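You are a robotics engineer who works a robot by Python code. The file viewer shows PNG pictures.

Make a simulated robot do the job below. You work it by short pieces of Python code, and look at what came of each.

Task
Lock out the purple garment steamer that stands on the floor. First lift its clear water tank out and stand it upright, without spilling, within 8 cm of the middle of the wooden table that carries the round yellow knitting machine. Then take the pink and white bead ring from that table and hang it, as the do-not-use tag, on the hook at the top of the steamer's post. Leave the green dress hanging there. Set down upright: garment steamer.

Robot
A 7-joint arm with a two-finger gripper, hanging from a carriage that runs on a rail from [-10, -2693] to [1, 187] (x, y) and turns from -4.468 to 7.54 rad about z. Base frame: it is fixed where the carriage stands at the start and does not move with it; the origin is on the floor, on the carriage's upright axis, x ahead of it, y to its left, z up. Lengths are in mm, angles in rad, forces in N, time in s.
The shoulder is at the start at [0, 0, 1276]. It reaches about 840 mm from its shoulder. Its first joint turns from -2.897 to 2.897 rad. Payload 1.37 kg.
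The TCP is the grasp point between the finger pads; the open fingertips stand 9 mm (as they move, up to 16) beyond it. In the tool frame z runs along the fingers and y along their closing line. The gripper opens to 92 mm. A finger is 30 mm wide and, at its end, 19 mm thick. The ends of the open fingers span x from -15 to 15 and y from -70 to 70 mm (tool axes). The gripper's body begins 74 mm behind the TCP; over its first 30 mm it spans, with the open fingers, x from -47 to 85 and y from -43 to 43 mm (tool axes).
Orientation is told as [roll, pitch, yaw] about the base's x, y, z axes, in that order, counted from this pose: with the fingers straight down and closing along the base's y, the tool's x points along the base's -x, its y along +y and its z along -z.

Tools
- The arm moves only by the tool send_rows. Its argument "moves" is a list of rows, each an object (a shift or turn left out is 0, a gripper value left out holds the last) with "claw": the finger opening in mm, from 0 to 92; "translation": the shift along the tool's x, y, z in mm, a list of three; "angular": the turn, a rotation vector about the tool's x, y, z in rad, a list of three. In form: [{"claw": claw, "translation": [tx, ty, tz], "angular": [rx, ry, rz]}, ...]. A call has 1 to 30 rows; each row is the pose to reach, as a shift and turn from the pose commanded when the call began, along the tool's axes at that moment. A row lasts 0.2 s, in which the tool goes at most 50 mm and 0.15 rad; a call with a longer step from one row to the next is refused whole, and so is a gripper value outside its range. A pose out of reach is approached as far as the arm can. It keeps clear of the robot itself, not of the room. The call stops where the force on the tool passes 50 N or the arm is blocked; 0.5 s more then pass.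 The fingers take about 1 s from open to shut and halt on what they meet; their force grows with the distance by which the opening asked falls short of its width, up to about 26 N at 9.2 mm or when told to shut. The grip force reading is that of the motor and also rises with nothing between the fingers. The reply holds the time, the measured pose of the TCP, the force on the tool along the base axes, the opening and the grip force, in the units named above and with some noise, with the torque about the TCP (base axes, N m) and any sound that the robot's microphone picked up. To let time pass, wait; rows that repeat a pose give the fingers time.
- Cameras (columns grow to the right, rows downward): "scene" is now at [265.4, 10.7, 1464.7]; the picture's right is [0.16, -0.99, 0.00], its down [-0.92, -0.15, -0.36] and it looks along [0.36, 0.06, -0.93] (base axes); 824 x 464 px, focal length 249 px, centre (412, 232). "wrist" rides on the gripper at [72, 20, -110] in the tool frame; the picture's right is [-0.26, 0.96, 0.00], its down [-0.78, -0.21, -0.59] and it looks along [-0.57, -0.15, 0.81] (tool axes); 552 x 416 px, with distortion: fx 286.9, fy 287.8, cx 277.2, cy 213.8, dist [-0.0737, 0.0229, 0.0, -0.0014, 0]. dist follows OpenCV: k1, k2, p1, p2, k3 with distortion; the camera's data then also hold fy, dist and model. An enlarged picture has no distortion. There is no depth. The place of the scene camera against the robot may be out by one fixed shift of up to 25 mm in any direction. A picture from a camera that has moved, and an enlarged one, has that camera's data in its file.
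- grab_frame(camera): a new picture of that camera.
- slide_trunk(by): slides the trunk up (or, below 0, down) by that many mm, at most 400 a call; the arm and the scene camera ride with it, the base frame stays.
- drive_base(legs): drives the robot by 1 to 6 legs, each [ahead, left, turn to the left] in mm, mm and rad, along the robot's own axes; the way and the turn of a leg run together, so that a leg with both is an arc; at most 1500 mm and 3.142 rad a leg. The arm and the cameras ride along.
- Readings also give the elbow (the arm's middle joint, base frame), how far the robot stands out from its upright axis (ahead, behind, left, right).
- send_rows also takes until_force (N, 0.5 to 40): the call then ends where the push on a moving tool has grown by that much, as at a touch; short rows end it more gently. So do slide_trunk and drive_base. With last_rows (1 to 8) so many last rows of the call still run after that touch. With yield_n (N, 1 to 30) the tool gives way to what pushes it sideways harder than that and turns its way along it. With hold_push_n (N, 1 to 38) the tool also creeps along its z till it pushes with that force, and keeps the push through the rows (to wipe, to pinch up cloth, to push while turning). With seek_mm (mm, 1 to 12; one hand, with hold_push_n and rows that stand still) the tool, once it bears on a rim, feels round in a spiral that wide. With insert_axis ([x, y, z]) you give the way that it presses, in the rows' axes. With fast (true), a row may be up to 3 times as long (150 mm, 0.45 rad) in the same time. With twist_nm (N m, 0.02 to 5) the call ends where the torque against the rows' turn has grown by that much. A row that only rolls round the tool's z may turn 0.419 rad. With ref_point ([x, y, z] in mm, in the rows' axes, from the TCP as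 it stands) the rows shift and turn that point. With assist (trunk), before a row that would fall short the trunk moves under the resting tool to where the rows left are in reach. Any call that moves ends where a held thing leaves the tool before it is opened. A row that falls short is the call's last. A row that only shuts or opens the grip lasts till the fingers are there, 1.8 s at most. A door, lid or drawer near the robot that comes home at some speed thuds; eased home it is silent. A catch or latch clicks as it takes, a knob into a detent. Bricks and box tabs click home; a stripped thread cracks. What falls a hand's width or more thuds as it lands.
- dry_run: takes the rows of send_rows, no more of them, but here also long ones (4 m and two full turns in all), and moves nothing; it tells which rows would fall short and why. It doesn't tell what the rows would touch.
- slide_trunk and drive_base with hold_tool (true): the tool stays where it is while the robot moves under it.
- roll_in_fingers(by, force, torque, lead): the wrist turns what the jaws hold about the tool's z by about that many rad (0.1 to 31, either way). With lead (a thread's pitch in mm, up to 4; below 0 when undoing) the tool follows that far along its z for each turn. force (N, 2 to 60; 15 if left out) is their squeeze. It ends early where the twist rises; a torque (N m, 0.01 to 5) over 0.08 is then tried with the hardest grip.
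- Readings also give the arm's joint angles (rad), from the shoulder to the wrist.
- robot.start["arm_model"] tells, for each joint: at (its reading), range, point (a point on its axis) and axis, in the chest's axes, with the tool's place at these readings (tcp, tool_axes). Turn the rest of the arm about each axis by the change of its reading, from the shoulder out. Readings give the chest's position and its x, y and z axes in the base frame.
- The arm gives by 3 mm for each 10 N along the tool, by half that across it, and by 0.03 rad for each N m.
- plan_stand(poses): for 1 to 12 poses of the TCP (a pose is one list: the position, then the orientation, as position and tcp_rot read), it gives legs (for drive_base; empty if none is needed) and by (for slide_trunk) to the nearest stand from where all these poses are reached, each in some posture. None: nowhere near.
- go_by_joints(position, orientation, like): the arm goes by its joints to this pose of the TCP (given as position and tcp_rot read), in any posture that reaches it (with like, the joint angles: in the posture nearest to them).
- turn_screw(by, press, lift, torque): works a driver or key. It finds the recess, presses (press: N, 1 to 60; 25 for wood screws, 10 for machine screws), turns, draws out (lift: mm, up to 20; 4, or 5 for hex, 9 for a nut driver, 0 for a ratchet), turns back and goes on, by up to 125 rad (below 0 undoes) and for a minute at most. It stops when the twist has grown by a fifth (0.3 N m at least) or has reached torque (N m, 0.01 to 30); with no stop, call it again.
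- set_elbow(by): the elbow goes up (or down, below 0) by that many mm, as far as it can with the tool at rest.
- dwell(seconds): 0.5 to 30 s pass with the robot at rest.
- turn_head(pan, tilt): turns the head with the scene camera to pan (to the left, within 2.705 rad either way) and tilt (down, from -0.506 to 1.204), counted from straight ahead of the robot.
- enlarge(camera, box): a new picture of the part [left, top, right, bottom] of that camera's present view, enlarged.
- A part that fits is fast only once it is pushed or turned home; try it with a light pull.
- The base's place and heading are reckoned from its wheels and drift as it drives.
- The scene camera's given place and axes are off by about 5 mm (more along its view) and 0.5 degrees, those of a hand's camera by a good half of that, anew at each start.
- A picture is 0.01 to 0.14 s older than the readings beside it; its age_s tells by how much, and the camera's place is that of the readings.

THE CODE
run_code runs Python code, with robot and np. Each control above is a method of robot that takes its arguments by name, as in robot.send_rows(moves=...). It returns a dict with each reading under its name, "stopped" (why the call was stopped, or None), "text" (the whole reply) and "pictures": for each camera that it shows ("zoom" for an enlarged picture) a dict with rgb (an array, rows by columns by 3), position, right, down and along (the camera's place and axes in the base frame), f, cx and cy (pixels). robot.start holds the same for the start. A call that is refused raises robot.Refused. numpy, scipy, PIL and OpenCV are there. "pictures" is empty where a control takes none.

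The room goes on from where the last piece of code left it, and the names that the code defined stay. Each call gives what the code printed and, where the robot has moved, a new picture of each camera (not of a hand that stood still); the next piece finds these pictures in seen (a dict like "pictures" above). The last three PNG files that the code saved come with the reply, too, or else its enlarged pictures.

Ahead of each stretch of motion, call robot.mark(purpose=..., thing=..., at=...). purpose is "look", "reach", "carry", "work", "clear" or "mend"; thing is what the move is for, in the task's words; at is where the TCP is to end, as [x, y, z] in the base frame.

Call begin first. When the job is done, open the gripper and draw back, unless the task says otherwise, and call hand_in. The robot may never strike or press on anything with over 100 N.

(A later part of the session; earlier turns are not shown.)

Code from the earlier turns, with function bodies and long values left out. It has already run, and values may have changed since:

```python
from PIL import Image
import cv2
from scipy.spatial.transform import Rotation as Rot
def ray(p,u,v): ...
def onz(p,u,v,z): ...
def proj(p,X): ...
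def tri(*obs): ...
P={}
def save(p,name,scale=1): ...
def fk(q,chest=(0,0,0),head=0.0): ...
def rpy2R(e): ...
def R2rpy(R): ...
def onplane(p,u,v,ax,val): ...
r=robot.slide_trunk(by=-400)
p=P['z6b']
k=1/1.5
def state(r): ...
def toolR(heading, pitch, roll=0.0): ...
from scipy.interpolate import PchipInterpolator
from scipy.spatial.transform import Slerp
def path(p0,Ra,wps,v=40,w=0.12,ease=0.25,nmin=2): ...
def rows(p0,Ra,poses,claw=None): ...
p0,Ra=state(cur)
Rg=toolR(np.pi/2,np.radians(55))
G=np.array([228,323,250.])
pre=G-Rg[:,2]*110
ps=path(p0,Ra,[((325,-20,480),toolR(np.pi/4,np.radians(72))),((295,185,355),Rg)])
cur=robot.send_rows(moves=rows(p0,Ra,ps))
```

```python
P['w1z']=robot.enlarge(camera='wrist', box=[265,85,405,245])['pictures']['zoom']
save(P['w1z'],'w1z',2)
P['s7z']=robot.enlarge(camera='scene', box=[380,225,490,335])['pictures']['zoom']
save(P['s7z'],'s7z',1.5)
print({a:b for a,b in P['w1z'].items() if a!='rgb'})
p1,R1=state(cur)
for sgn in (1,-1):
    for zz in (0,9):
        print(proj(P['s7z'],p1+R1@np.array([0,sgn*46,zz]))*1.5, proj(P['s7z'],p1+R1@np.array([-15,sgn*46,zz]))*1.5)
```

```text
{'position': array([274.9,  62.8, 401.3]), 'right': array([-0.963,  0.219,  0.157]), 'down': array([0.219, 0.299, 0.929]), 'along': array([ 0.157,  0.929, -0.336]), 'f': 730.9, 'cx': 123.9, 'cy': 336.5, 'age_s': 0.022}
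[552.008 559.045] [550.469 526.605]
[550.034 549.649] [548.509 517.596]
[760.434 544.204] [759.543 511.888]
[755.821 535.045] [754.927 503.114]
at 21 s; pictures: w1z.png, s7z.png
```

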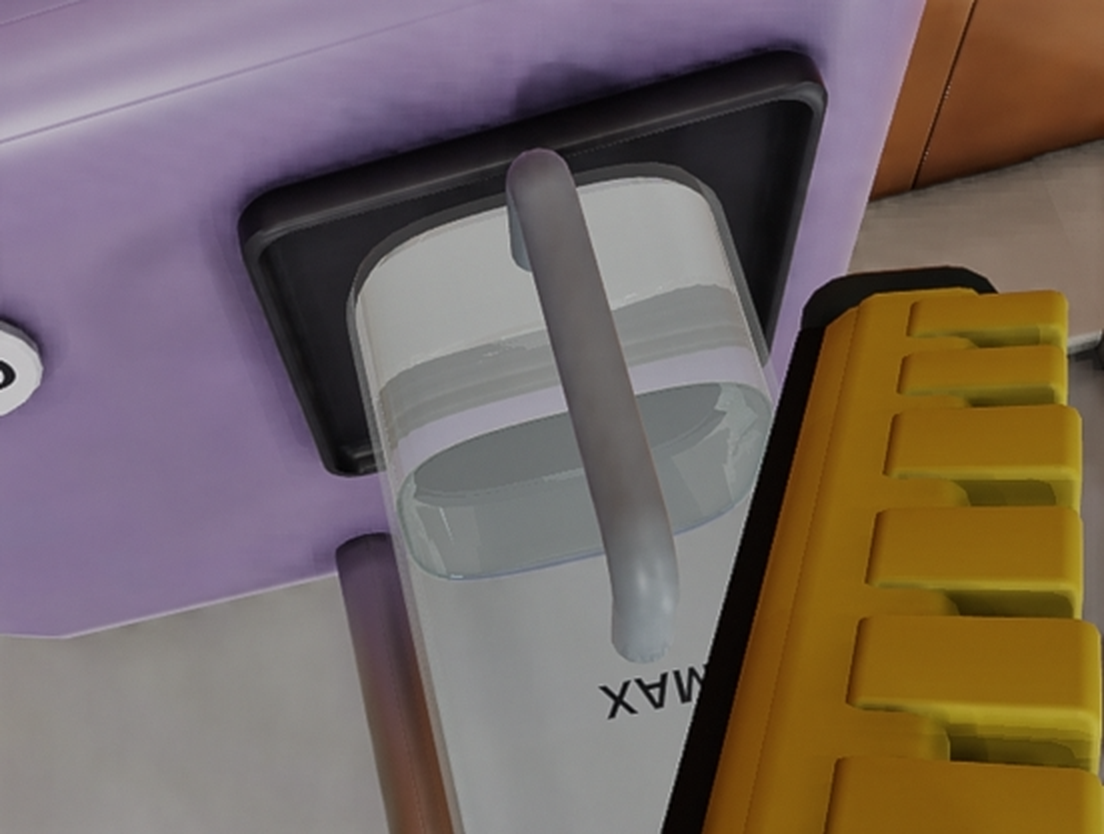

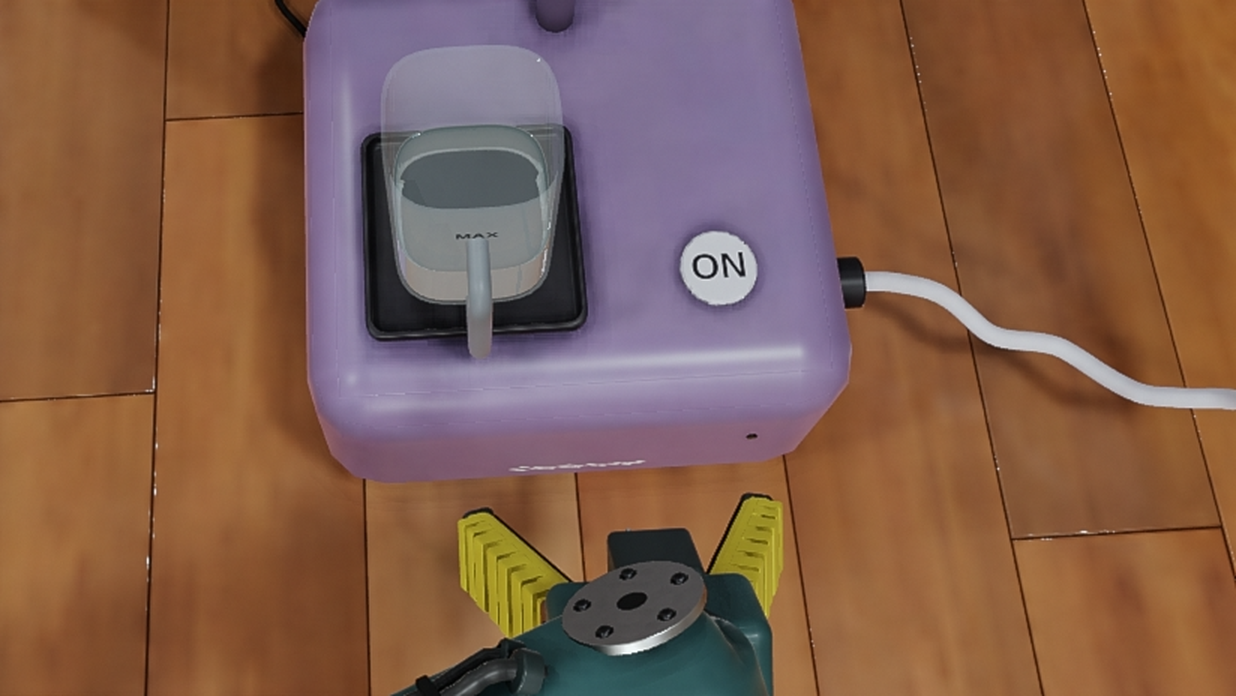

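```python
from scipy.optimize import least_squares
k=1/1.5
F={
'ON':[('z0',472,168),('z5',595,284),('z6',591,291),('z6b',1061*k,462*k),('s7z',719*k,267*k),('w1',438/2,311/2)],
'led':[('z0',547.5,171),('z5',621.5,407.5),('z6',615.5,414),('s7z',752*k,436*k),('w1',336/2,133.5/2)],
'MAX':[('z0b',442,265),('z5',413,280),('z6',415,268),('z6b',620*k,405*k),('s7z',477*k,235.5*k),('w1z',660/2,691/2)],
'seatFR':[('z0b',564,153),('z5',491,326),('z6b',812*k,562*k),('s7z',580*k,320*k),('w1z',254/2,243/2)],
'seatFL':[('z0b',502,392),('z5',338,334),('z6b',430*k,583*k),('s7z',375*k,331*k),('w1z',815/2,92/2)],
'post':[('z0b',227,82),('z5',474,94),('z6b',762*k,33*k),('s7z',556*k,31*k),('w1z',365/2,534/2)],
}
def corr(p,x):
    q=dict(p)
    if p.get('_wrist'): return q
    M=np.c_[p['right'],p['down'],p['along']]
    M2=M@Rot.from_rotvec(x[6:9]/1000).as_matrix()
    h=p.get('_head',0.0)
    q['position']=np.array(p['position'])+Rot.from_euler('z',h).as_matrix()@x[:3]+M@x[3:6]
    q['right'],q['down'],q['along']=M2.T
    return q
for n in P:
    if n.startswith('w'): P[n]['_wrist']=True
def bundle(F):
    names=list(F);X0=np.concatenate([np.zeros(9)]+[tri(*[(P[a],u,v) for a,u,v in F[n]])[0] for n in names])
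    def res(x):
        out=list(x[:3]/15)+list(x[3:6]/np.array([4,4,7]))+list(x[6:9]/8)
        for i,n in enumerate(names):
            for a,u,v in F[n]:
                p=corr(P[a],x);o,d=ray(p,u,v);X=x[9+3*i:12+3*i]
                e=(X-o)-d*((X-o)@d);out+=list(e/(1.5 if p.get('_wrist') else 1.0))
        return np.array(out)
    s=least_squares(res,X0);print('cal',s.x[:9],'cost',s.cost)
    for i,n in enumerate(names): print(n,s.x[9+3*i:12+3*i])
    return s.x[:9]
CAL=bundle(F)
C=lambda n: corr(P[n],CAL)
print('top attach',tri((C('z6b'),621*k,416*k),(C('w1z'),642/2,640/2)))
print('top corner',tri((C('z6b'),625*k,515*k),(C('w1z'),644/2,590/2)))
print('bot corner',tri((C('z6b'),625*k,608*k),(C('w1z'),538/2,180/2)))
print('rim front',tri((C('z6b'),620*k,355*k),(C('w1'),700/2,505/2)))
for sgn in (1,-1): print(proj(C('s7z'),p1+R1@np.array([-15,sgn*52,9]))*1.5)
```

```text
cal [15.184 -5.14  -1.379  0.367 -2.019  2.883 -5.113  0.039 -5.052] cost 7.282411285144489
ON [383.443 352.935 205.147]
led [402.229 271.902 131.985]
MAX [243.13  338.867 323.743]
seatFR [301.31  325.034 211.537]
seatFL [185.654 326.549 211.218]
post [305.057 512.852 199.114]
top attach (array([244.165, 339.776, 312.399]), [0.3, 0.3])
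top corner (array([243.996, 311.511, 312.476]), [1.0, 1.0])
bot corner (array([243.814, 309.745, 226.021]), [0.4, 0.4])
rim front (array([251.076, 342.653, 354.318]), [7.5, 7.5])
[496.605 506.519]
[730.663 491.342]
at 21 s; pictures: none, as the robot has not moved
```

```python
p0,Ra=state(cur)
G=np.array([244,320,266.]);pre=G-Rg[:,2]*85
ps=path(p0,Ra,[(pre,Rg)],v=35)
cur=robot.send_rows(moves=rows(p0,Ra,ps,claw=np.linspace(85,60,len(ps))))
print(cur['text'])
P['w2']=robot.grab_frame(camera='wrist')['pictures']['wrist'];P['w2']['_wrist']=True
save(P['w2'],'w2',2)
P['w2z']=robot.enlarge(camera='wrist', box=[130,40,400,290])['pictures']['zoom'];P['w2z']['_wrist']=True
save(P['w2z'],'w2z',2)
```

```text
time_s: 22.5
position: [243.6, 271.5, 333.9]
tcp_rot: [-0.011, -0.609, 1.581]
contact_force: [0.4, -0.3, 0.6]
wrist_torque: [-0.05, 0.01, 0.0]
opening: 60.4
gripper_force: 1.9
joint angles: [-0.726, -0.67, 1.089, 1.007, 0.51, -1.049, -1.025]
elbow: [1.0, -3.2, 624.6]
joints allow a turn about the tool's z of: [4.189, -1.92]
trunk travel left (down, up): [-75.0, 585.0]
robot x, y, heading: [-0.4, 1.2, 0.001]
stands out: [315.0, 156.0, 294.0, 146.0]
chest position: [-1.4, -0.3, 874.1]
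chest axes: [[1.0, 0.0, 0.0], [0.0, 1.0, 0.0], [0.0, 0.0, 1.0]]
head pan, tilt: [1.497, 1.101]
at 22 s; pictures: scene, wrist, w2.png, w2z.png
```

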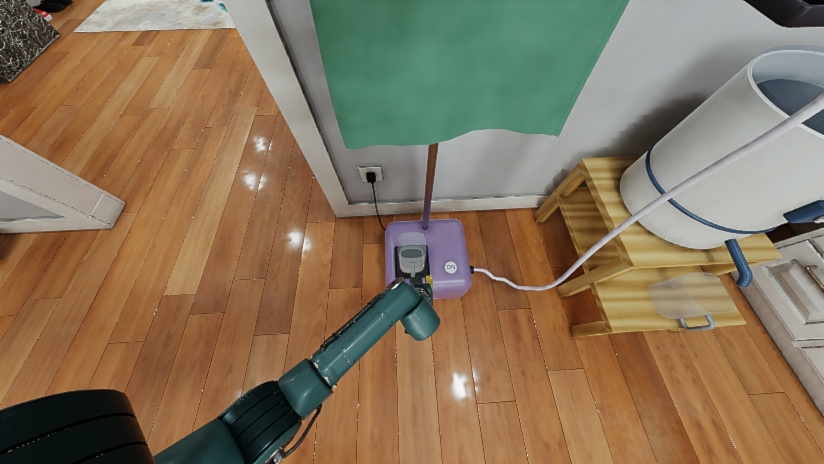

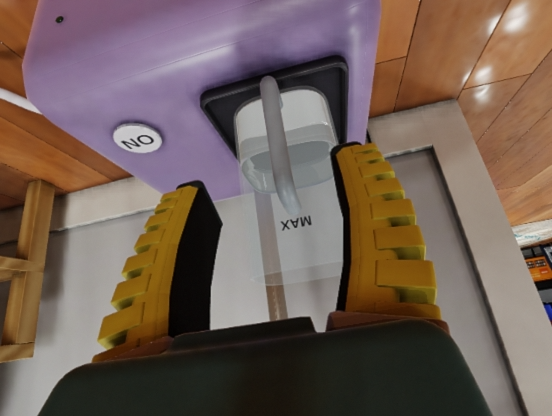

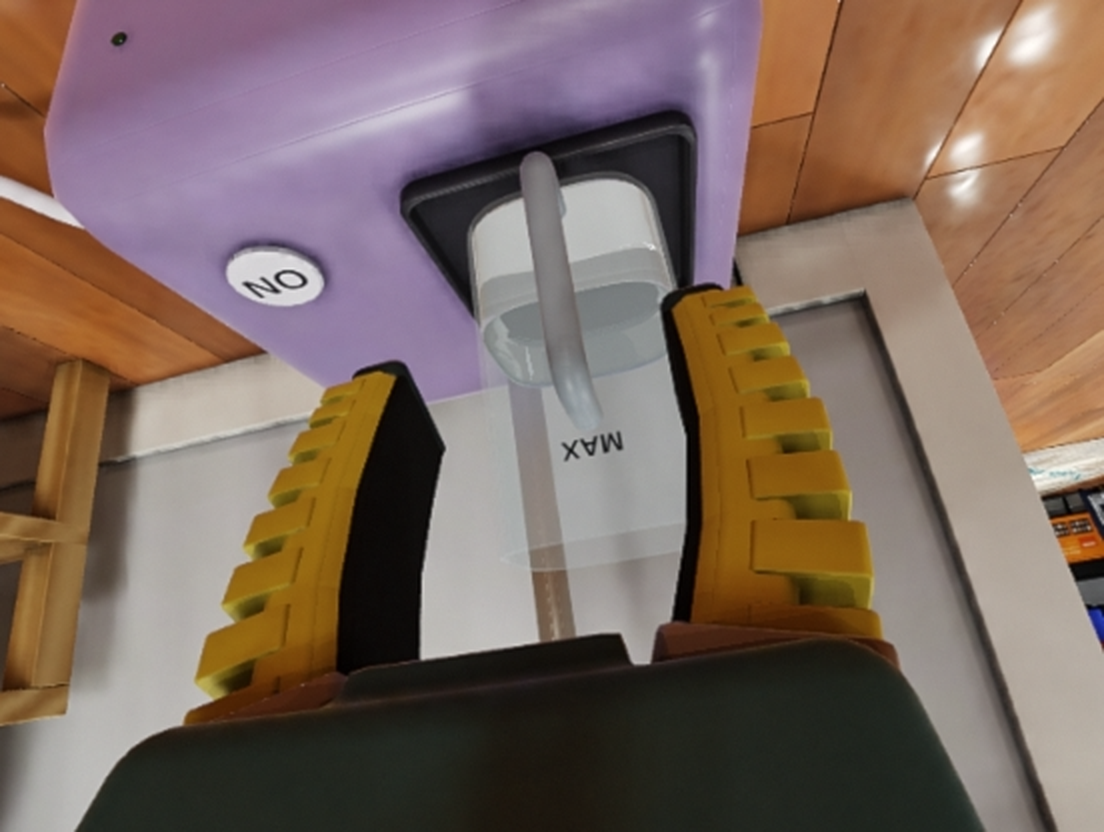

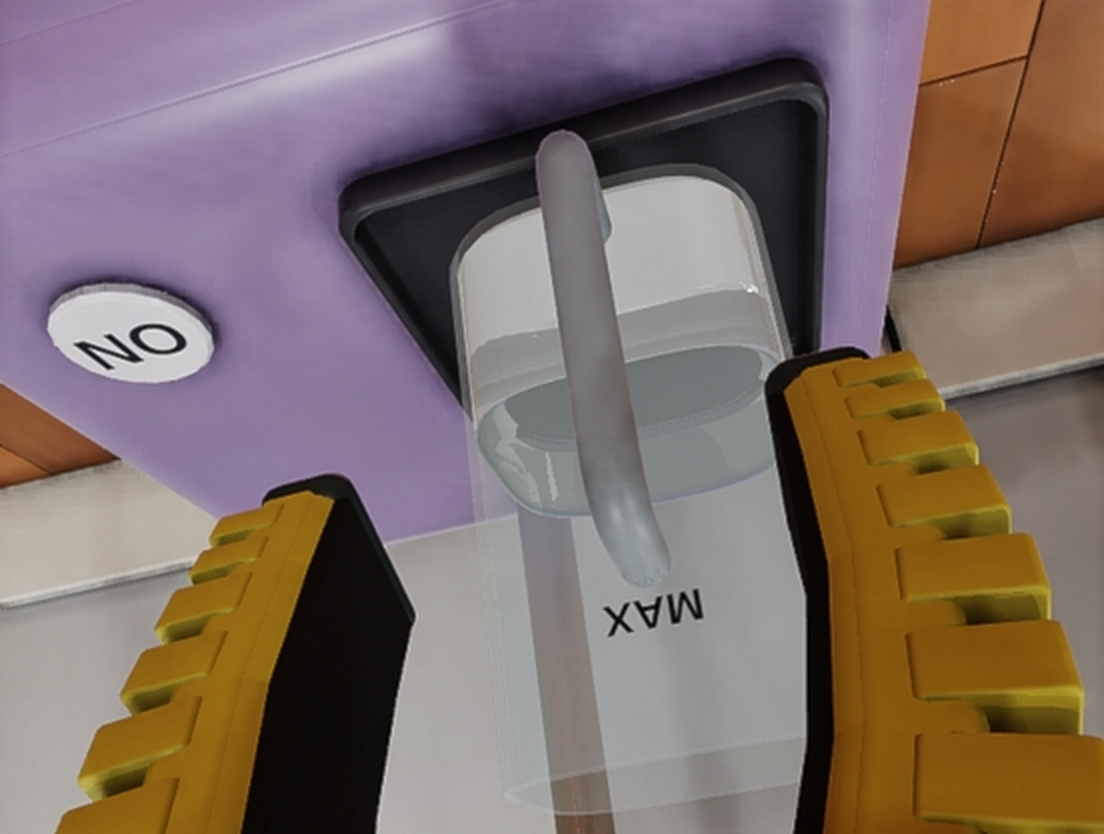

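```python
F['ON']+=[('w2',276/2,282/2),('w2z',131/2,344/2)]
F['led']+=[('w2',119/2,39/2)]
F['MAX']+=[('w2z',656/2,614/2)]
F['seatFR']+=[('w2z',349/2,220/2)]
F['seatFL']+=[('w2z',817/2,96/2)]
for n in ['ON','led','MAX','seatFR','seatFL']:
    print(n,tri(*[(P[a],u,v) for a,u,v in F[n] if a.startswith('w')]))
CAL=bundle(F)
print('top attach',tri((P['w2z'],644/2,566/2),(P['w1z'],642/2,640/2)),tri((C('z6b'),621*k,416*k),(P['w2z'],644/2,566/2),(P['w1z'],642/2,640/2)))
print('top corner',tri((P['w2z'],619/2,500/2),(P['w1z'],644/2,590/2)),tri((C('z6b'),625*k,515*k),(P['w2z'],619/2,500/2),(P['w1z'],644/2,590/2)))
print('bot corner',tri((P['w2z'],564/2,158/2),(P['w1z'],538/2,180/2)),tri((C('z6b'),625*k,608*k),(P['w2z'],564/2,158/2),(P['w1z'],538/2,180/2)))
p2,R2=state(cur)
def intool(p,u,v,pp,RR,ax,val):
    o,d=ray(p,u,v);o=RR.T@(o-pp);d=RR.T@d;return o+d*(val-o[ax])/d[ax]
for uv in [(396,375),(355,490),(337,670),(673,308),(699,410),(692,620)]:
    print(uv,intool(P['w2'],uv[0]/2,uv[1]/2,p2,R2,0,15))
for uv in [(406,366),(444,450),(425,540),(420,660),(662,300),(686,430),(675,620)]:
    print(uv,intool(P['w2'],uv[0]/2,uv[1]/2,p2,R2,0,-15))
# bar line from the two viewing planes
def plane(p,a,b):
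    o,d1=ray(p,*a);_,d2=ray(p,*b);n=np.cross(d1,d2);return n/np.linalg.norm(n),o
n1,o1=plane(P['w1z'],(549/2,215/2),(629/2,500/2));n2,o2=plane(P['w2z'],(568/2,200/2),(607/2,440/2))
for z in (235,300):
    print(np.linalg.solve(np.array([n1,n2,[0,0,1]]),[n1@o1,n2@o2,z]))
print('bottom edge',onplane(P['w2z'],590/2,183/2,1,341),'rim',onplane(P['w2z'],690/2,805/2,1,339),onplane(P['w2z'],690/2,752/2,1,425))
```

```text
ON (array([385.217, 356.356, 204.026]), [1.3, 0.6, 0.8])
led (array([404.104, 274.94 , 128.18 ]), [0.2, 0.2])
MAX (array([243.653, 340.724, 323.467]), [0.5, 0.5])
seatFR (array([302.821, 329.52 , 208.324]), [0.1, 0.1])
seatFL (array([183.226, 333.355, 206.627]), [0.2, 0.2])
cal [15.258 -4.406  0.113  0.296 -1.724  2.118 -4.491 -0.138 -5.544] cost 8.597094194010127
ON [383.675 354.223 205.783]
led [402.851 273.55  130.334]
MAX [243.134 340.233 323.788]
seatFR [301.498 326.626 210.677]
seatFL [185.427 327.87  211.133]
post [305.163 515.031 198.241]
top attach (array([244.43 , 340.57 , 312.469]), [0.3, 0.3]) (array([244.236, 341.155, 312.265]), [0.4, 0.4, 0.3])
top corner (array([244.483, 310.572, 311.357]), [1.6, 1.6]) (array([243.989, 313.237, 310.294]), [1.0, 1.6, 1.8])
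bot corner (array([243.798, 313.31 , 223.601]), [0.0, 0.0]) (array([243.688, 311.324, 225.181]), [0.3, 0.3, 0.4])
(396, 375) [ 15.    -34.622   4.402]
(355, 490) [ 15.    -32.837 -35.421]
(337, 670) [ 15.    -24.591 -70.91 ]
(673, 308) [15.    29.77   4.038]
(699, 410) [ 15.     27.563 -33.749]
(692, 620) [ 15.     19.205 -71.567]
(406, 366) [-15.    -60.362  70.465]
(444, 450) [-15.    -36.08   13.605]
(425, 540) [-15.    -35.257 -19.657]
(420, 660) [-15.    -30.362 -50.6  ]
(662, 300) [-15.     33.284  72.659]
(686, 430) [-15.     27.841   0.105]
(675, 620) [-15.     16.695 -50.637]
[244.004 309.406 235.   ]
[243.953 307.248 300.   ]
bottom edge [241.452 341.    206.782] rim [243.384 339.    364.803] [249.083 425.    341.556]
at 22 s; pictures: none, as the robot has not moved
```

```python
p0,Ra=state(cur)
G=np.array([244,316,274.])
robot.mark(purpose='reach',thing='clear water tank (its handle)',at=G.tolist())
ps=path(p0,Ra,[(G,Rg)],v=22)
rw=rows(p0,Ra,ps,claw=np.linspace(56,40,len(ps)))
rw+=rows(p0,Ra,[(G,Rg)],claw=0)
cur=robot.send_rows(moves=rw)
print(cur['text'])
P['w3']=robot.grab_frame(camera='wrist')['pictures']['wrist'];P['w3']['_wrist']=True
save(P['w3'],'w3',2)
```

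```text
time_s: 24.8
position: [243.5, 316.4, 277.7]
tcp_rot: [0.002, -0.607, 1.573]
contact_force: [-0.6, -1.1, 2.9]
wrist_torque: [0.0, 0.04, 0.02]
opening: 5.2
gripper_force: 27.0
joint angles: [-0.827, -0.391, 0.883, 0.778, 0.531, -0.873, -1.007]
elbow: [31.6, 32.8, 605.5]
joints allow a turn about the tool's z of: [4.189, -1.92]
trunk travel left (down, up): [-75.0, 585.0]
robot x, y, heading: [-0.4, 1.2, 0.001]
stands out: [315.0, 121.0, 337.0, 125.0]
chest position: [-1.5, -0.5, 874.2]
chest axes: [[1.0, 0.0, -0.0001], [0.0, 1.0, -0.0001], [0.0001, 0.0001, 1.0]]
head pan, tilt: [1.497, 1.101]
at 25 s; pictures: scene, wrist, w3.png
```

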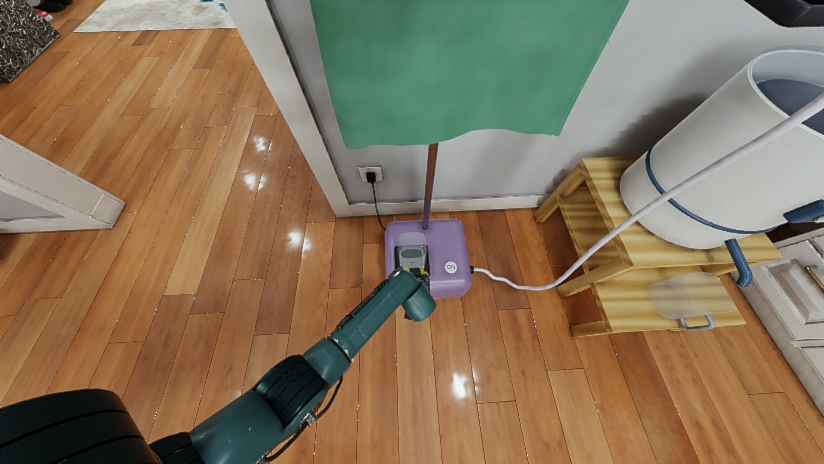

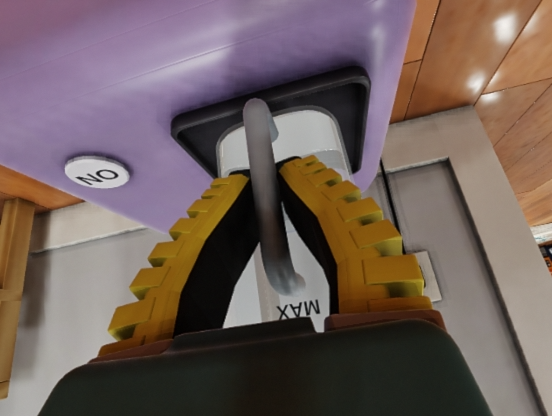

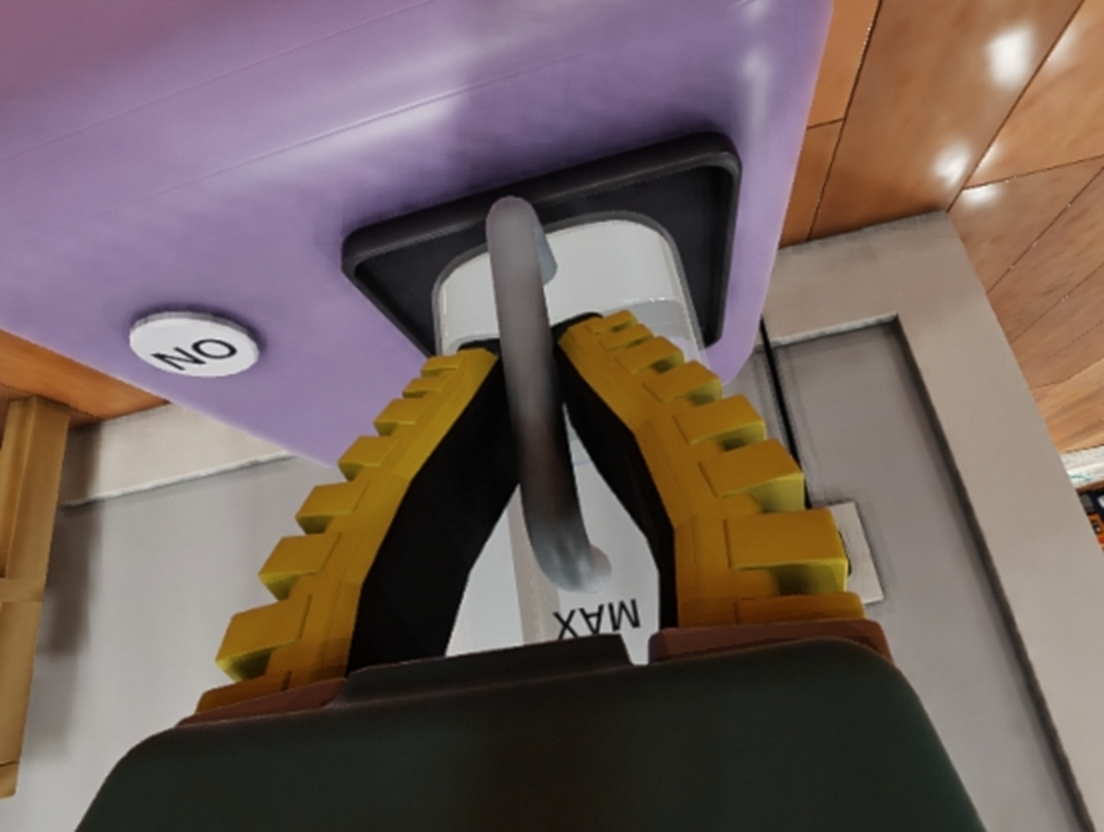

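```python
p3,R3=state(cur)
P['w3z']=robot.enlarge(camera='wrist', box=[190,90,370,320])['pictures']['zoom'];P['w3z']['_wrist']=True
im=cv2.resize(np.array(P['w3z']['rgb'],np.uint8),None,fx=2,fy=2,interpolation=cv2.INTER_CUBIC)
im=(255*(im/255.)**0.6).astype(np.uint8)
for X in [(244,309.5,235),(244,308,300),(244,340.5,312.4),(243.4,340.5,323.6),(243.8,312,224)]:
    u,v=proj(P['w3z'],X)*2;cv2.circle(im,(int(u),int(v)),4,(255,0,0),-1)
u,v=proj(P['w3z'],p3)*2;cv2.circle(im,(int(u),int(v)),4,(0,255,0),-1)
Image.fromarray(im).save('w3z.png')
for uv in [(497,355),(412,480),(365,580),(347,670),(560,348),(635,432),(676,525),(677,625)]:
    print(uv,intool(P['w3'],uv[0]/2,uv[1]/2,p3,R3,0,15))
for uv in [(519,487),(468,575),(446,655),(570,425),(630,520),(658,575)]:
    print(uv,intool(P['w3'],uv[0]/2,uv[1]/2,p3,R3,0,-15))
print(robot.dwell(seconds=0.5)['contact_force']) if False else None
```

```text
(497, 355) [ 15.    -10.93    5.643]
(412, 480) [ 15.    -23.114 -33.259]
(365, 580) [ 15.    -25.98  -54.547]
(347, 670) [ 15.    -24.283 -69.18 ]
(560, 348) [15.     3.784  1.788]
(635, 432) [ 15.     16.38  -33.049]
(676, 525) [ 15.     19.537 -54.826]
(677, 625) [ 15.     17.228 -69.821]
(519, 487) [-15.    -14.468  -5.333]
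(468, 575) [-15.    -24.304 -29.979]
(446, 655) [-15.    -26.271 -48.388]
(570, 425) [-15.     -1.421  15.399]
(630, 520) [-15.     10.895 -22.932]
(658, 575) [-15.     14.698 -38.307]
at 25 s; pictures: w3z.png
```

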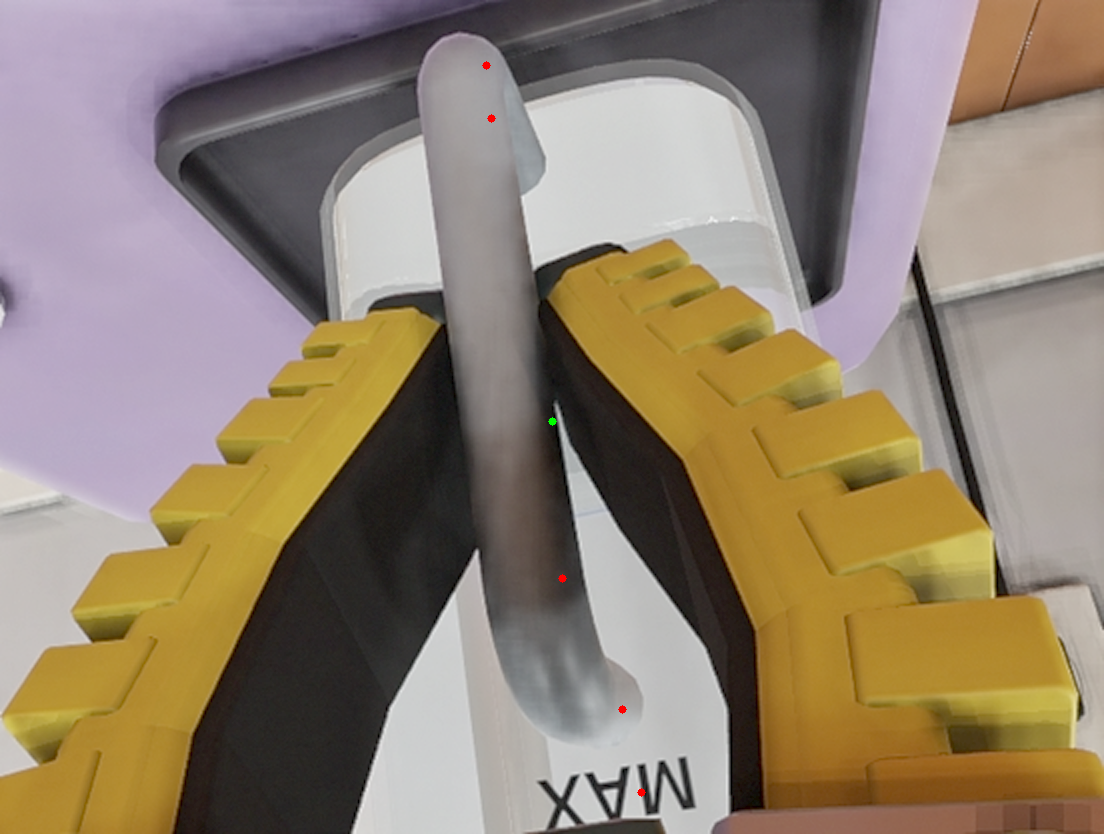

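```python
def comp(cp,cR,mp,mR,tp,tR): return cp+cR@mR.T@(np.array(tp)-mp), cR@mR.T@tR
c=(np.array([322.1,-258.8,600.]),rpy2R([0,0,0]))
c=comp(*c,np.array([322.4,-259.1,601.2]),rpy2R([0,-0.003,0.001]),(295,185,355),Rg);print(c[0],R2rpy(c[1]),p1)
c=comp(*c,p1,R1,np.array([244,320,266.])-Rg[:,2]*85,Rg);print(c[0],R2rpy(c[1]),p2)
c=comp(*c,p2,R2,G,Rg);print(c[0],R2rpy(c[1]),p3,R2rpy(R3))
for n,pp,RR in (('w1',p1,R1),('w2',p2,R2),('w3',p3,R3)):
    print(n,RR.T@(P[n]['position']-pp),RR.T@P[n]['along'],P[n]['age_s'])
print(P['w1z']['position'],P['w1']['position'],P['w2z']['position'],P['w2']['position'])
for uv in [(470,343),(590,315),(556,326)]: print(intool(P['w3'],uv[0]/2,uv[1]/2,p3,R3,0,13))
r=robot.grab_frame(camera='wrist');print(r['text'])
```

```text
[294.406 185.327 353.882] [ 0.004 -0.611  1.568] [294.1 183.8 353.4]
[244.196 272.645 335.793] [-0.007 -0.611  1.577] [243.6 271.5 333.9]
[244.478 317.243 275.965] [ 0.004 -0.612  1.567] [243.5 316.4 277.7] [ 0.002 -0.607  1.573]
w1 [  71.778   19.209 -108.55 ] [-0.569 -0.157  0.807] 0.022
w2 [  71.162   18.63  -109.704] [-0.569 -0.154  0.808] 0.021
w3 [  72.276   18.684 -108.473] [-0.568 -0.159  0.808] 0.037
[274.9  62.8 401.3] [274.9  62.8 401.3] [225.  150.3 383. ] [225.  150.3 383. ]
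[ 13.    -20.002  19.611]
[13.    10.785 18.634]
[13.     2.311 17.19 ]
taken
at 25 s; pictures: none, as the robot has not moved
```

```python
CMD=[c[0].copy(),c[1].copy()]
def go(poses,claw=None,**kw):
    global cur
    rw=rows(CMD[0],CMD[1],poses,claw)
    cur=robot.send_rows(moves=rw,**kw)
    if cur['stopped'] is None: CMD[0],CMD[1]=poses[-1][0].copy(),poses[-1][1].copy()
    else: CMD[0],CMD[1]=state(cur)
    print(cur['text']);return cur
def wpic(n,box=None,gam=0.7):
    P[n]=(robot.grab_frame(camera='wrist')['pictures']['wrist'] if box is None else robot.enlarge(camera='wrist',box=box)['pictures']['zoom']);P[n]['_wrist']=True
    im=cv2.resize(np.array(P[n]['rgb'],np.uint8),None,fx=2,fy=2,interpolation=cv2.INTER_CUBIC)
    Image.fromarray((255*(im/255.)**gam).astype(np.uint8)).save(n+'.png')
Rg=toolR(np.pi/2,np.radians(45))
G=np.array([244.5,317.5,303.])
robot.mark(purpose='mend',thing='clear water tank (grip on its handle)',at=G.tolist())
ps=[(CMD[0].copy(),CMD[1].copy())]+path(CMD[0],CMD[1],[(G,Rg)],v=10,w=0.07)
go(ps+[(G,Rg)],claw=[30]*len(ps)+[0])
wpic('w4',[170,90,390,330],0.6)
```

```text
time_s: 27.8
position: [245.2, 317.0, 300.9]
tcp_rot: [0.005, -0.785, 1.568]
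contact_force: [-0.2, 0.1, -0.4]
wrist_torque: [-0.01, -0.05, 0.05]
opening: 5.2
gripper_force: 24.8
joint angles: [-0.731, -0.463, 0.888, 0.892, 0.745, -0.887, -1.196]
elbow: [20.0, 20.2, 607.9]
joints allow a turn about the tool's z of: [4.538, -1.92]
trunk travel left (down, up): [-75.0, 585.0]
robot x, y, heading: [-0.4, 1.2, 0.001]
stands out: [315.0, 133.0, 340.0, 126.0]
chest position: [-1.6, -0.3, 874.1]
chest axes: [[1.0, 0.0, -0.0002], [0.0, 1.0, 0.0], [0.0002, 0.0, 1.0]]
head pan, tilt: [1.497, 1.101]
at 28 s; pictures: scene, wrist, w4.png
```

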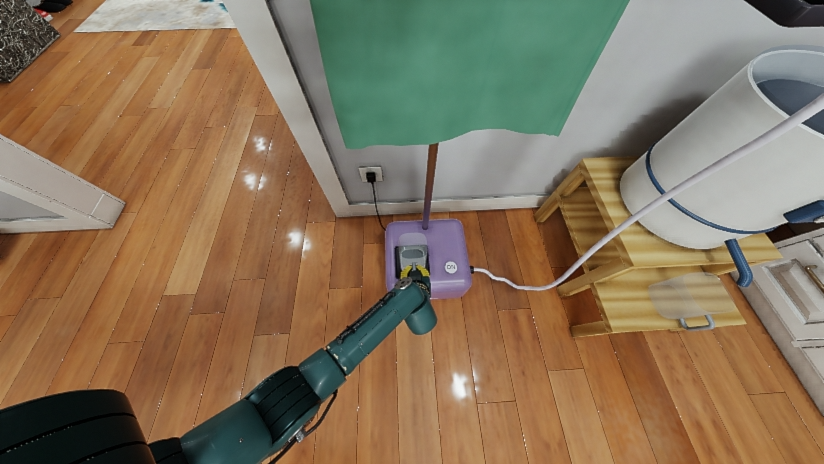

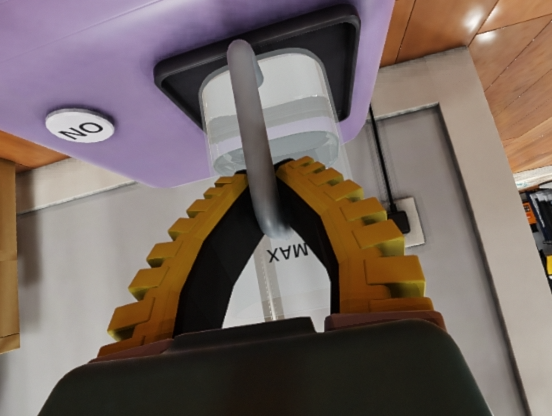

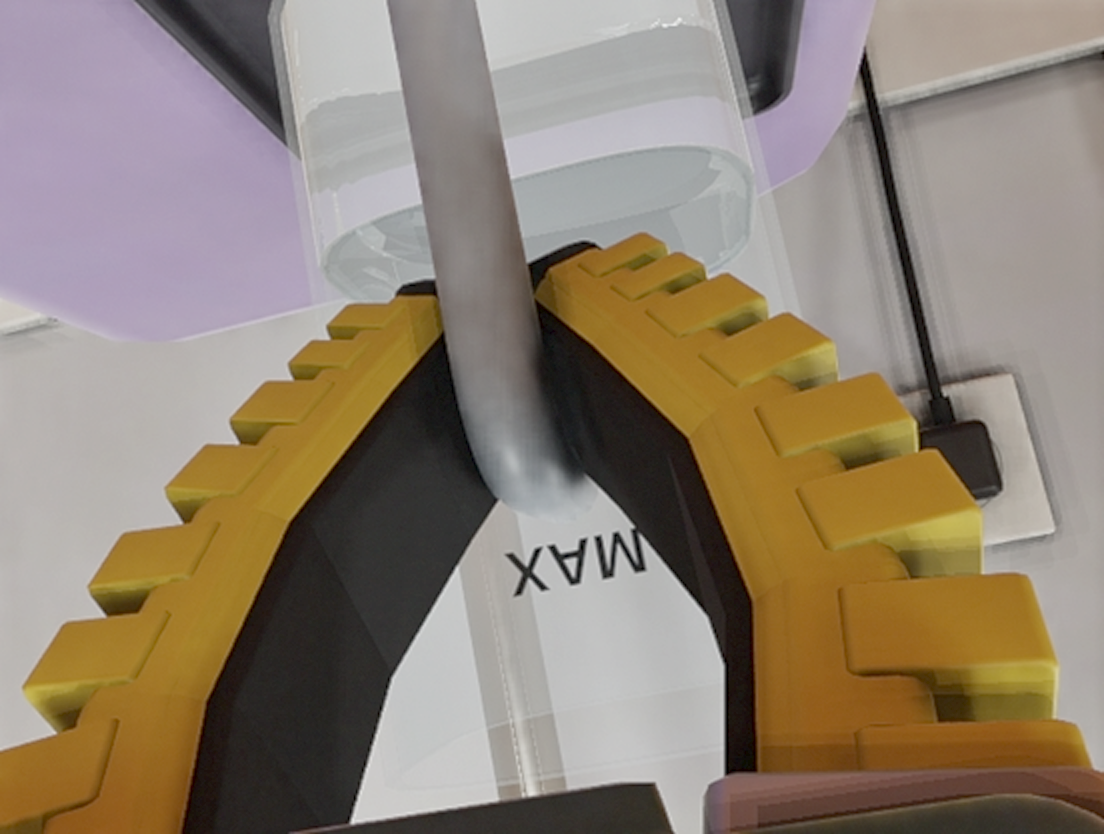

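```python
wpic('w4f')
T=G+np.array([0,0,50])
robot.mark(purpose='carry',thing='clear water tank',at=T.tolist())
ps=path(CMD[0],CMD[1],[(T,Rg)],v=10,ease=0.35)
go(ps)
wpic('w5')
P['s8z']=robot.enlarge(camera='scene', box=[380,215,460,300])['pictures']['zoom'];save(P['s8z'],'s8z')
```

```text
time_s: 30.5
position: [244.3, 318.3, 352.7]
tcp_rot: [0.005, -0.785, 1.566]
contact_force: [1.0, 1.0, 0.4]
wrist_torque: [0.02, 0.02, 0.02]
opening: 0.0
gripper_force: 16.5
joint angles: [-0.74, -0.604, 1.028, 1.031, 0.677, -0.984, -1.075]
elbow: [7.1, 6.3, 619.6]
joints allow a turn about the tool's z of: [4.189, -1.92]
trunk travel left (down, up): [-72.0, 588.0]
robot x, y, heading: [-0.4, 1.2, 0.001]
stands out: [315.0, 148.0, 339.0, 141.0]
chest position: [-1.4, -0.3, 874.1]
chest axes: [[1.0, 0.0, 0.0], [0.0, 1.0, 0.0], [0.0, 0.0, 1.0]]
head pan, tilt: [1.497, 1.101]
stopped in row 8: the held thing left the tool; the commanded pose is now the measured one
at 31 s; pictures: scene, wrist, w4f.png, w5.png, s8z.png
```

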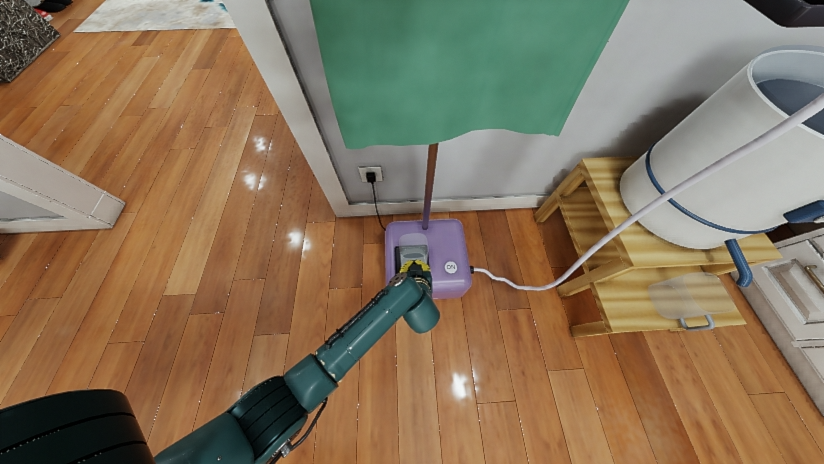

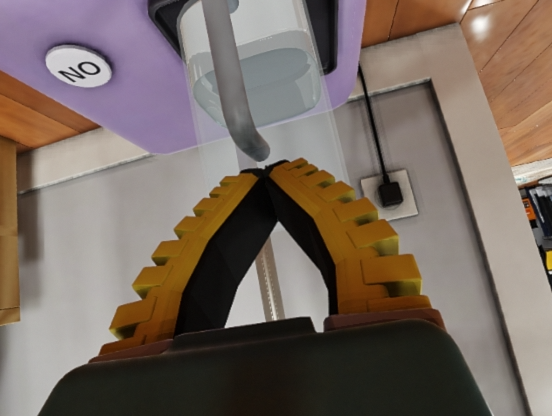

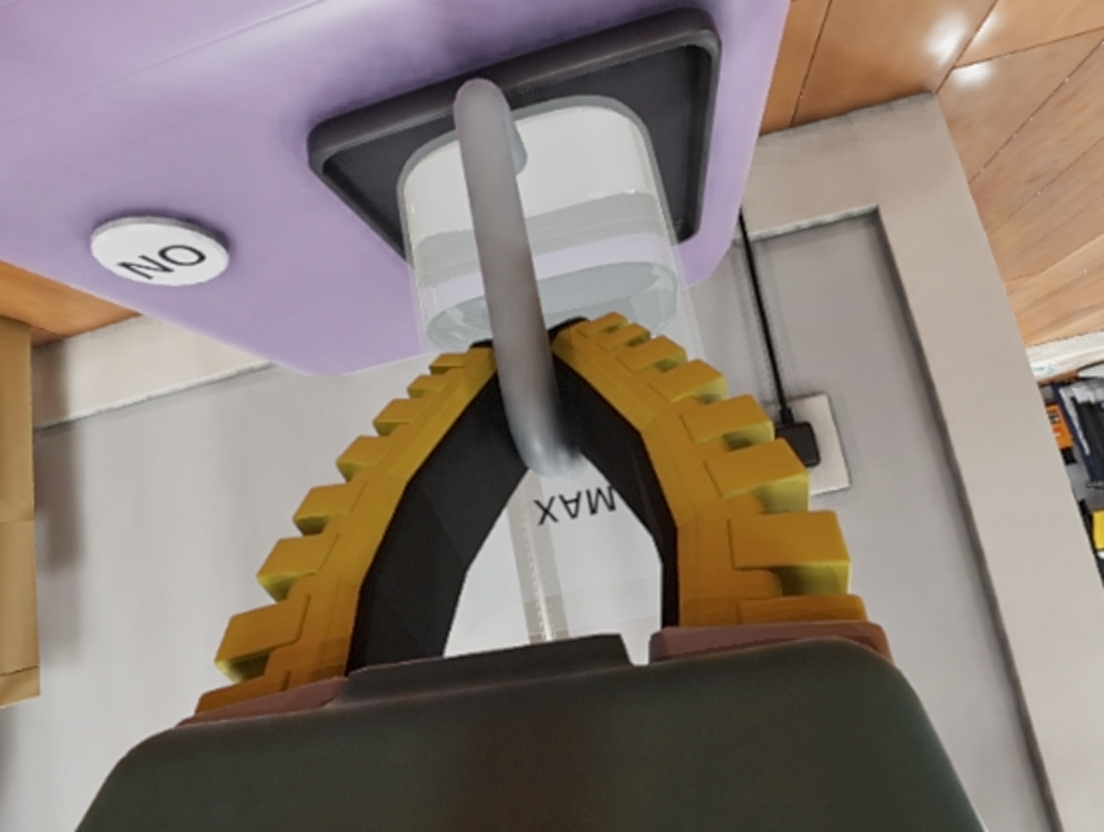

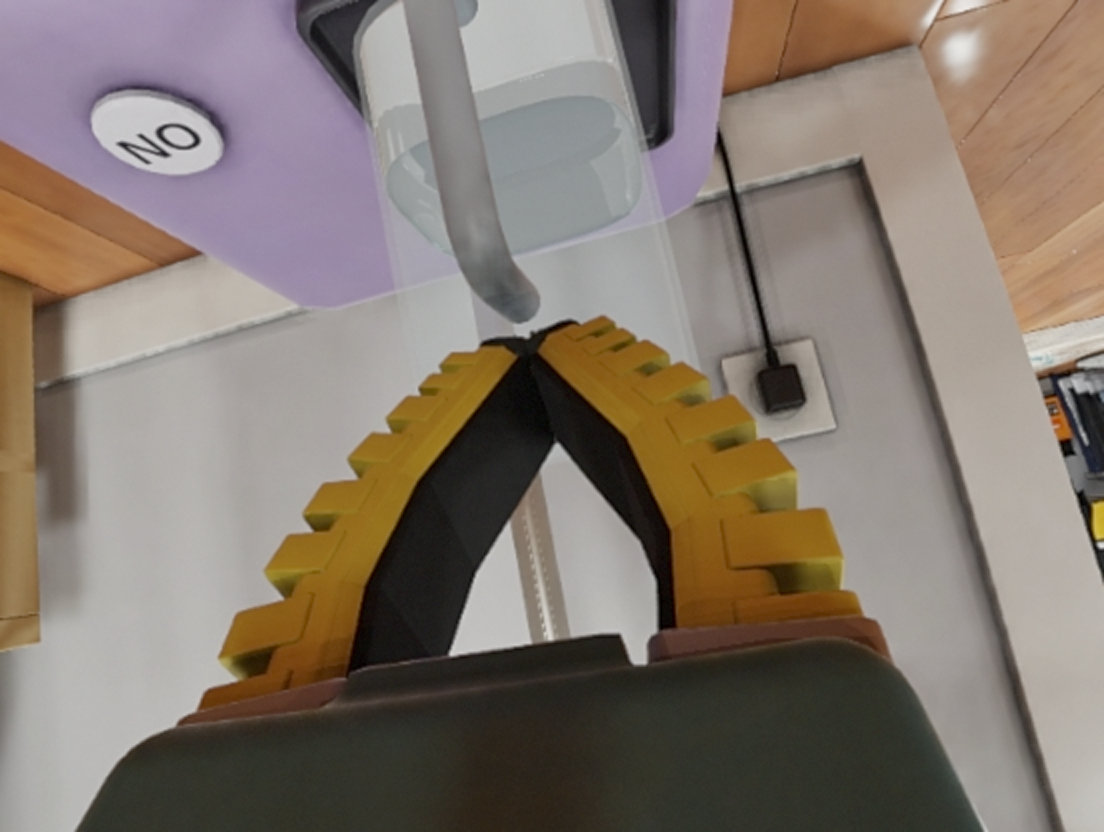

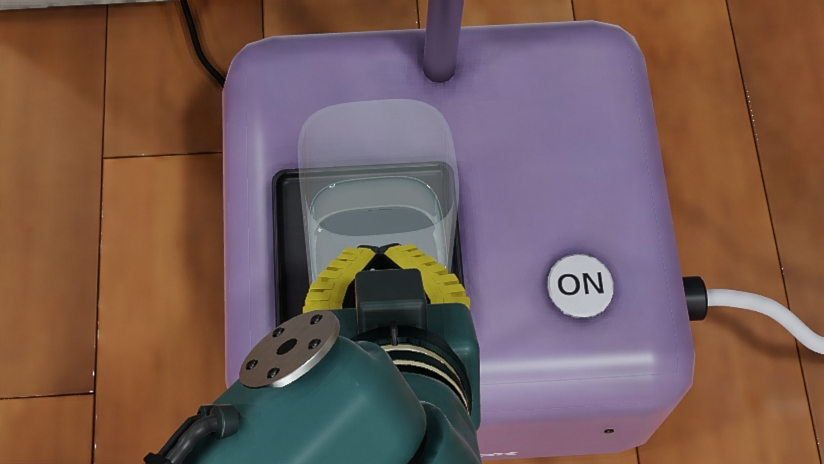

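```python
p5,R5=state(cur)
wpic('w5z',[150,0,380,210],0.8)
P['s8y']=robot.enlarge(camera='scene', box=[385,225,440,280])['pictures']['zoom'];save(P['s8y'],'s8y',1.5)
print('top attach',onz(P['w5'],522/2,305/2,312.4),'corner',onz(P['w5'],480/2,252/2,311),'low attach',onplane(P['w5'],462/2,10/2,1,335))
print('before: top attach',onz(P['w4f'],565/2,460/2,312.4), onplane(P['w4f'],575/2,505/2,1,340.5))
p=C('s8z');print('rim far now',onz(p,375,99,362),onz(p,299,150,362),onz(p,457,150,362))
p=C('z6b');print('rim far before',onz(p,612*k,58*k,362),onz(p,445*k,200*k,362),onz(p,778*k,190*k,362),onz(p,620*k,355*k,362))
print('bar width',np.linalg.norm(onplane(P['w2z'],553/2,300/2,1,308.5)-onplane(P['w2z'],611/2,292/2,1,308.5)))
```

```text
top attach [256.065 352.698 312.4  ] corner [257.6  316.93 311.  ] low attach [254.111 335.    219.333]
before: top attach [247.601 329.731 312.4  ] [248.903 340.5   323.354]
rim far now [250.673 423.514 362.   ] [205.184 394.04  362.   ] [295.027 388.013 362.   ]
rim far before [247.117 427.466 362.   ] [199.37  387.885 362.   ] [289.078 384.81  362.   ] [243.294 340.525 362.   ]
bar width 12.1563258060451
at 31 s; pictures: w5z.png, s8y.png
```

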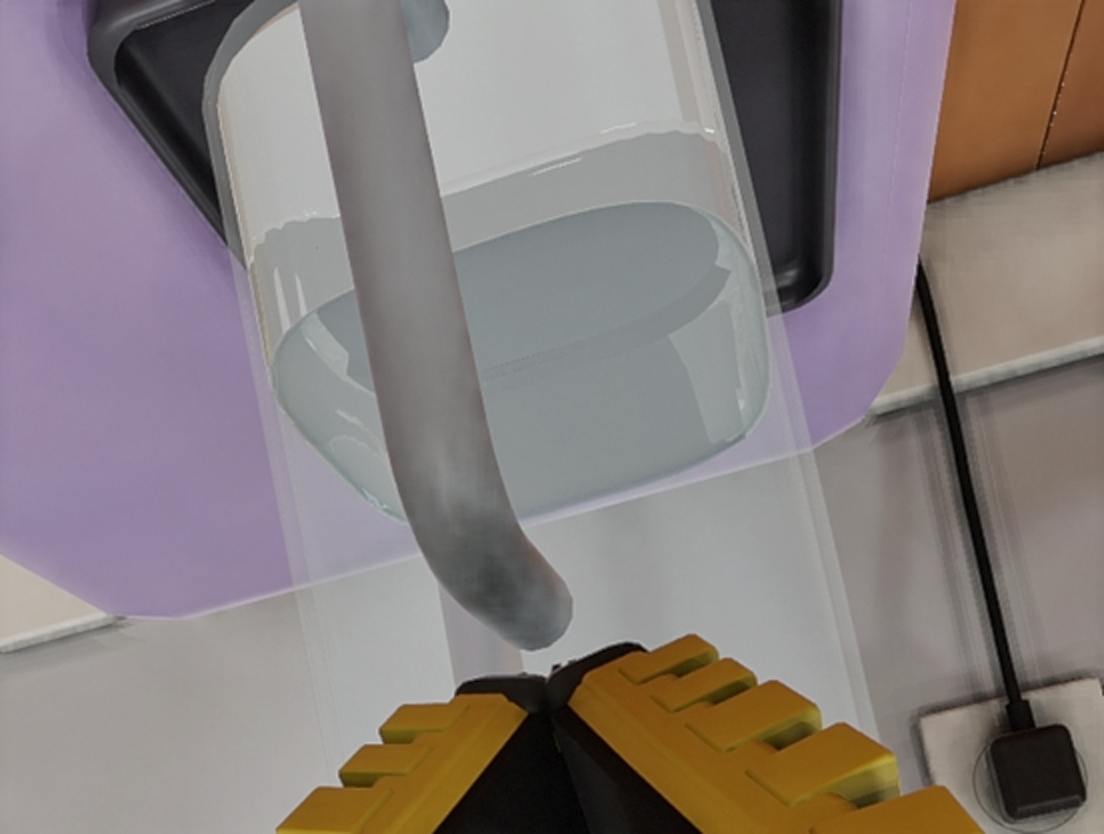

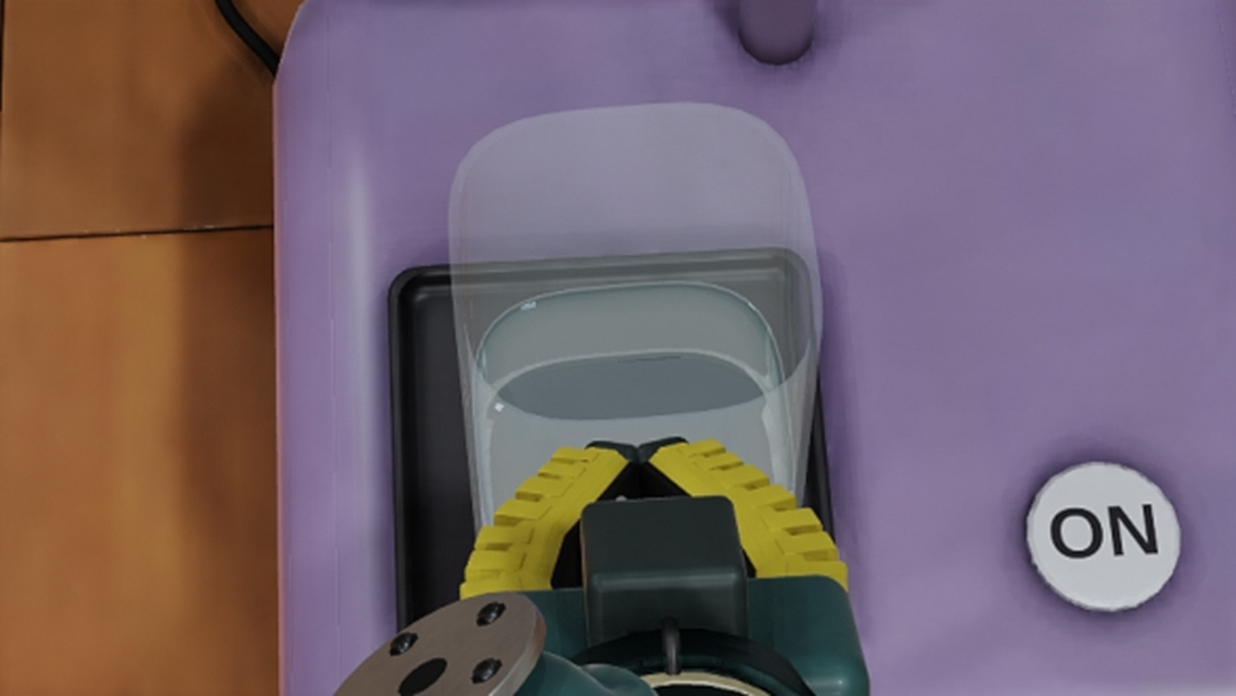

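```python
pa=C('z6b');pb=C('s8y')
print('before bottom far',onz(pa,620*k,247*k,207),'bottom near',onz(pa,620*k,527*k,204),'now bottom far',onz(pb,660*k,350*k,207))
for z in (245,255,265): print(z,'water before',onz(pa,612*k,203*k,z),onz(pa,620*k,470*k,z),'now far',onz(pb,660*k,283*k,z))
print('rim now far',onz(pb,640*k,104*k,362),'near',onz(pb,640*k,418*k,362),onz(pb,640*k,418*k,372))
print('water from wrist before',onplane(P['w2z'],640/2,357/2,1,343))
print('seat far',onz(pb,600*k,256*k,211))
# outline of rim, before and now
rb=[(445,200),(447,140),(462,98),(500,72),(560,62),(660,57),(715,65),(752,92),(772,150),(779,230),(775,285),(745,325),(690,347),(620,355),(550,353),(490,342),(455,300)]
rn=[(449,215),(453,175),(475,142),(520,120),(600,108),(690,102),(745,110),(785,140),(808,200),(820,290),(815,355),(785,390),(720,412),(640,418),(560,418),(505,405),(470,365),(456,300)]
A=np.array([onz(pa,u*k,v*k,362) for u,v in rb]);B=np.array([onz(pb,u*k,v*k,366) for u,v in rn])
def fitse(A):
    def f(x):
        d=(A[:,:2]-x[:2])@Rot.from_euler('z',x[2]).as_matrix()[:2,:2]
        return ((np.abs(d[:,0]/x[3])**x[5]+np.abs(d[:,1]/x[4])**x[5])**(1/x[5])-1)*44
    s=least_squares(f,[245,385,0,44,44,4]);return s.x,np.abs(s.fun).max()
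print(fitse(A),fitse(B))
for yy in (325,330,335,340):
    print(yy,'top att',onplane(P['w5z'],545/2,612/2,1,yy),'low att',onplane(P['w5z'],418/2,25/2,1,yy))
print('before low att',onplane(P['w4f'],510/2,155/2,1,341),onplane(P['w2z'],590/2,222/2,1,341))
```

```text
before bottom far [250.652 435.723 207.   ] bottom near [244.22  342.862 204.   ] now bottom far [261.049 418.769 207.   ]
245 water before [247.9  434.91 245.  ] [244.364 347.791 245.   ] now far [260.823 423.923 245.   ]
255 water before [247.58  430.559 255.   ] [244.086 344.49  255.   ] now far [260.342 419.671 255.   ]
265 water before [247.26  426.207 265.   ] [243.809 341.188 265.   ] now far [259.861 415.418 265.   ]
rim now far [253.844 423.028 362.   ] near [247.819 339.637 362.   ] [247.443 335.873 372.   ]
water from wrist before [237.137 343.    259.443]
seat far [245.342 448.248 211.   ]
(array([243.782, 384.272,  -0.015,  44.647,  43.136,   3.544]), np.float64(0.6641756654218298)) (array([249.261, 379.525,   0.019,  44.152,  41.256,   3.613]), np.float64(0.6958979556685909))
325 top att [250.08  325.    323.744] low att [252.173 325.    230.111]
330 top att [250.923 330.    321.666] low att [253.094 330.    224.58 ]
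335 top att [251.767 335.    319.588] low att [254.015 335.    219.049]
340 top att [252.611 340.    317.51 ] low att [254.936 340.    213.519]
before low att [247.841 341.    218.047] [243.186 341.    218.748]
at 31 s; pictures: none, as the robot has not moved
```

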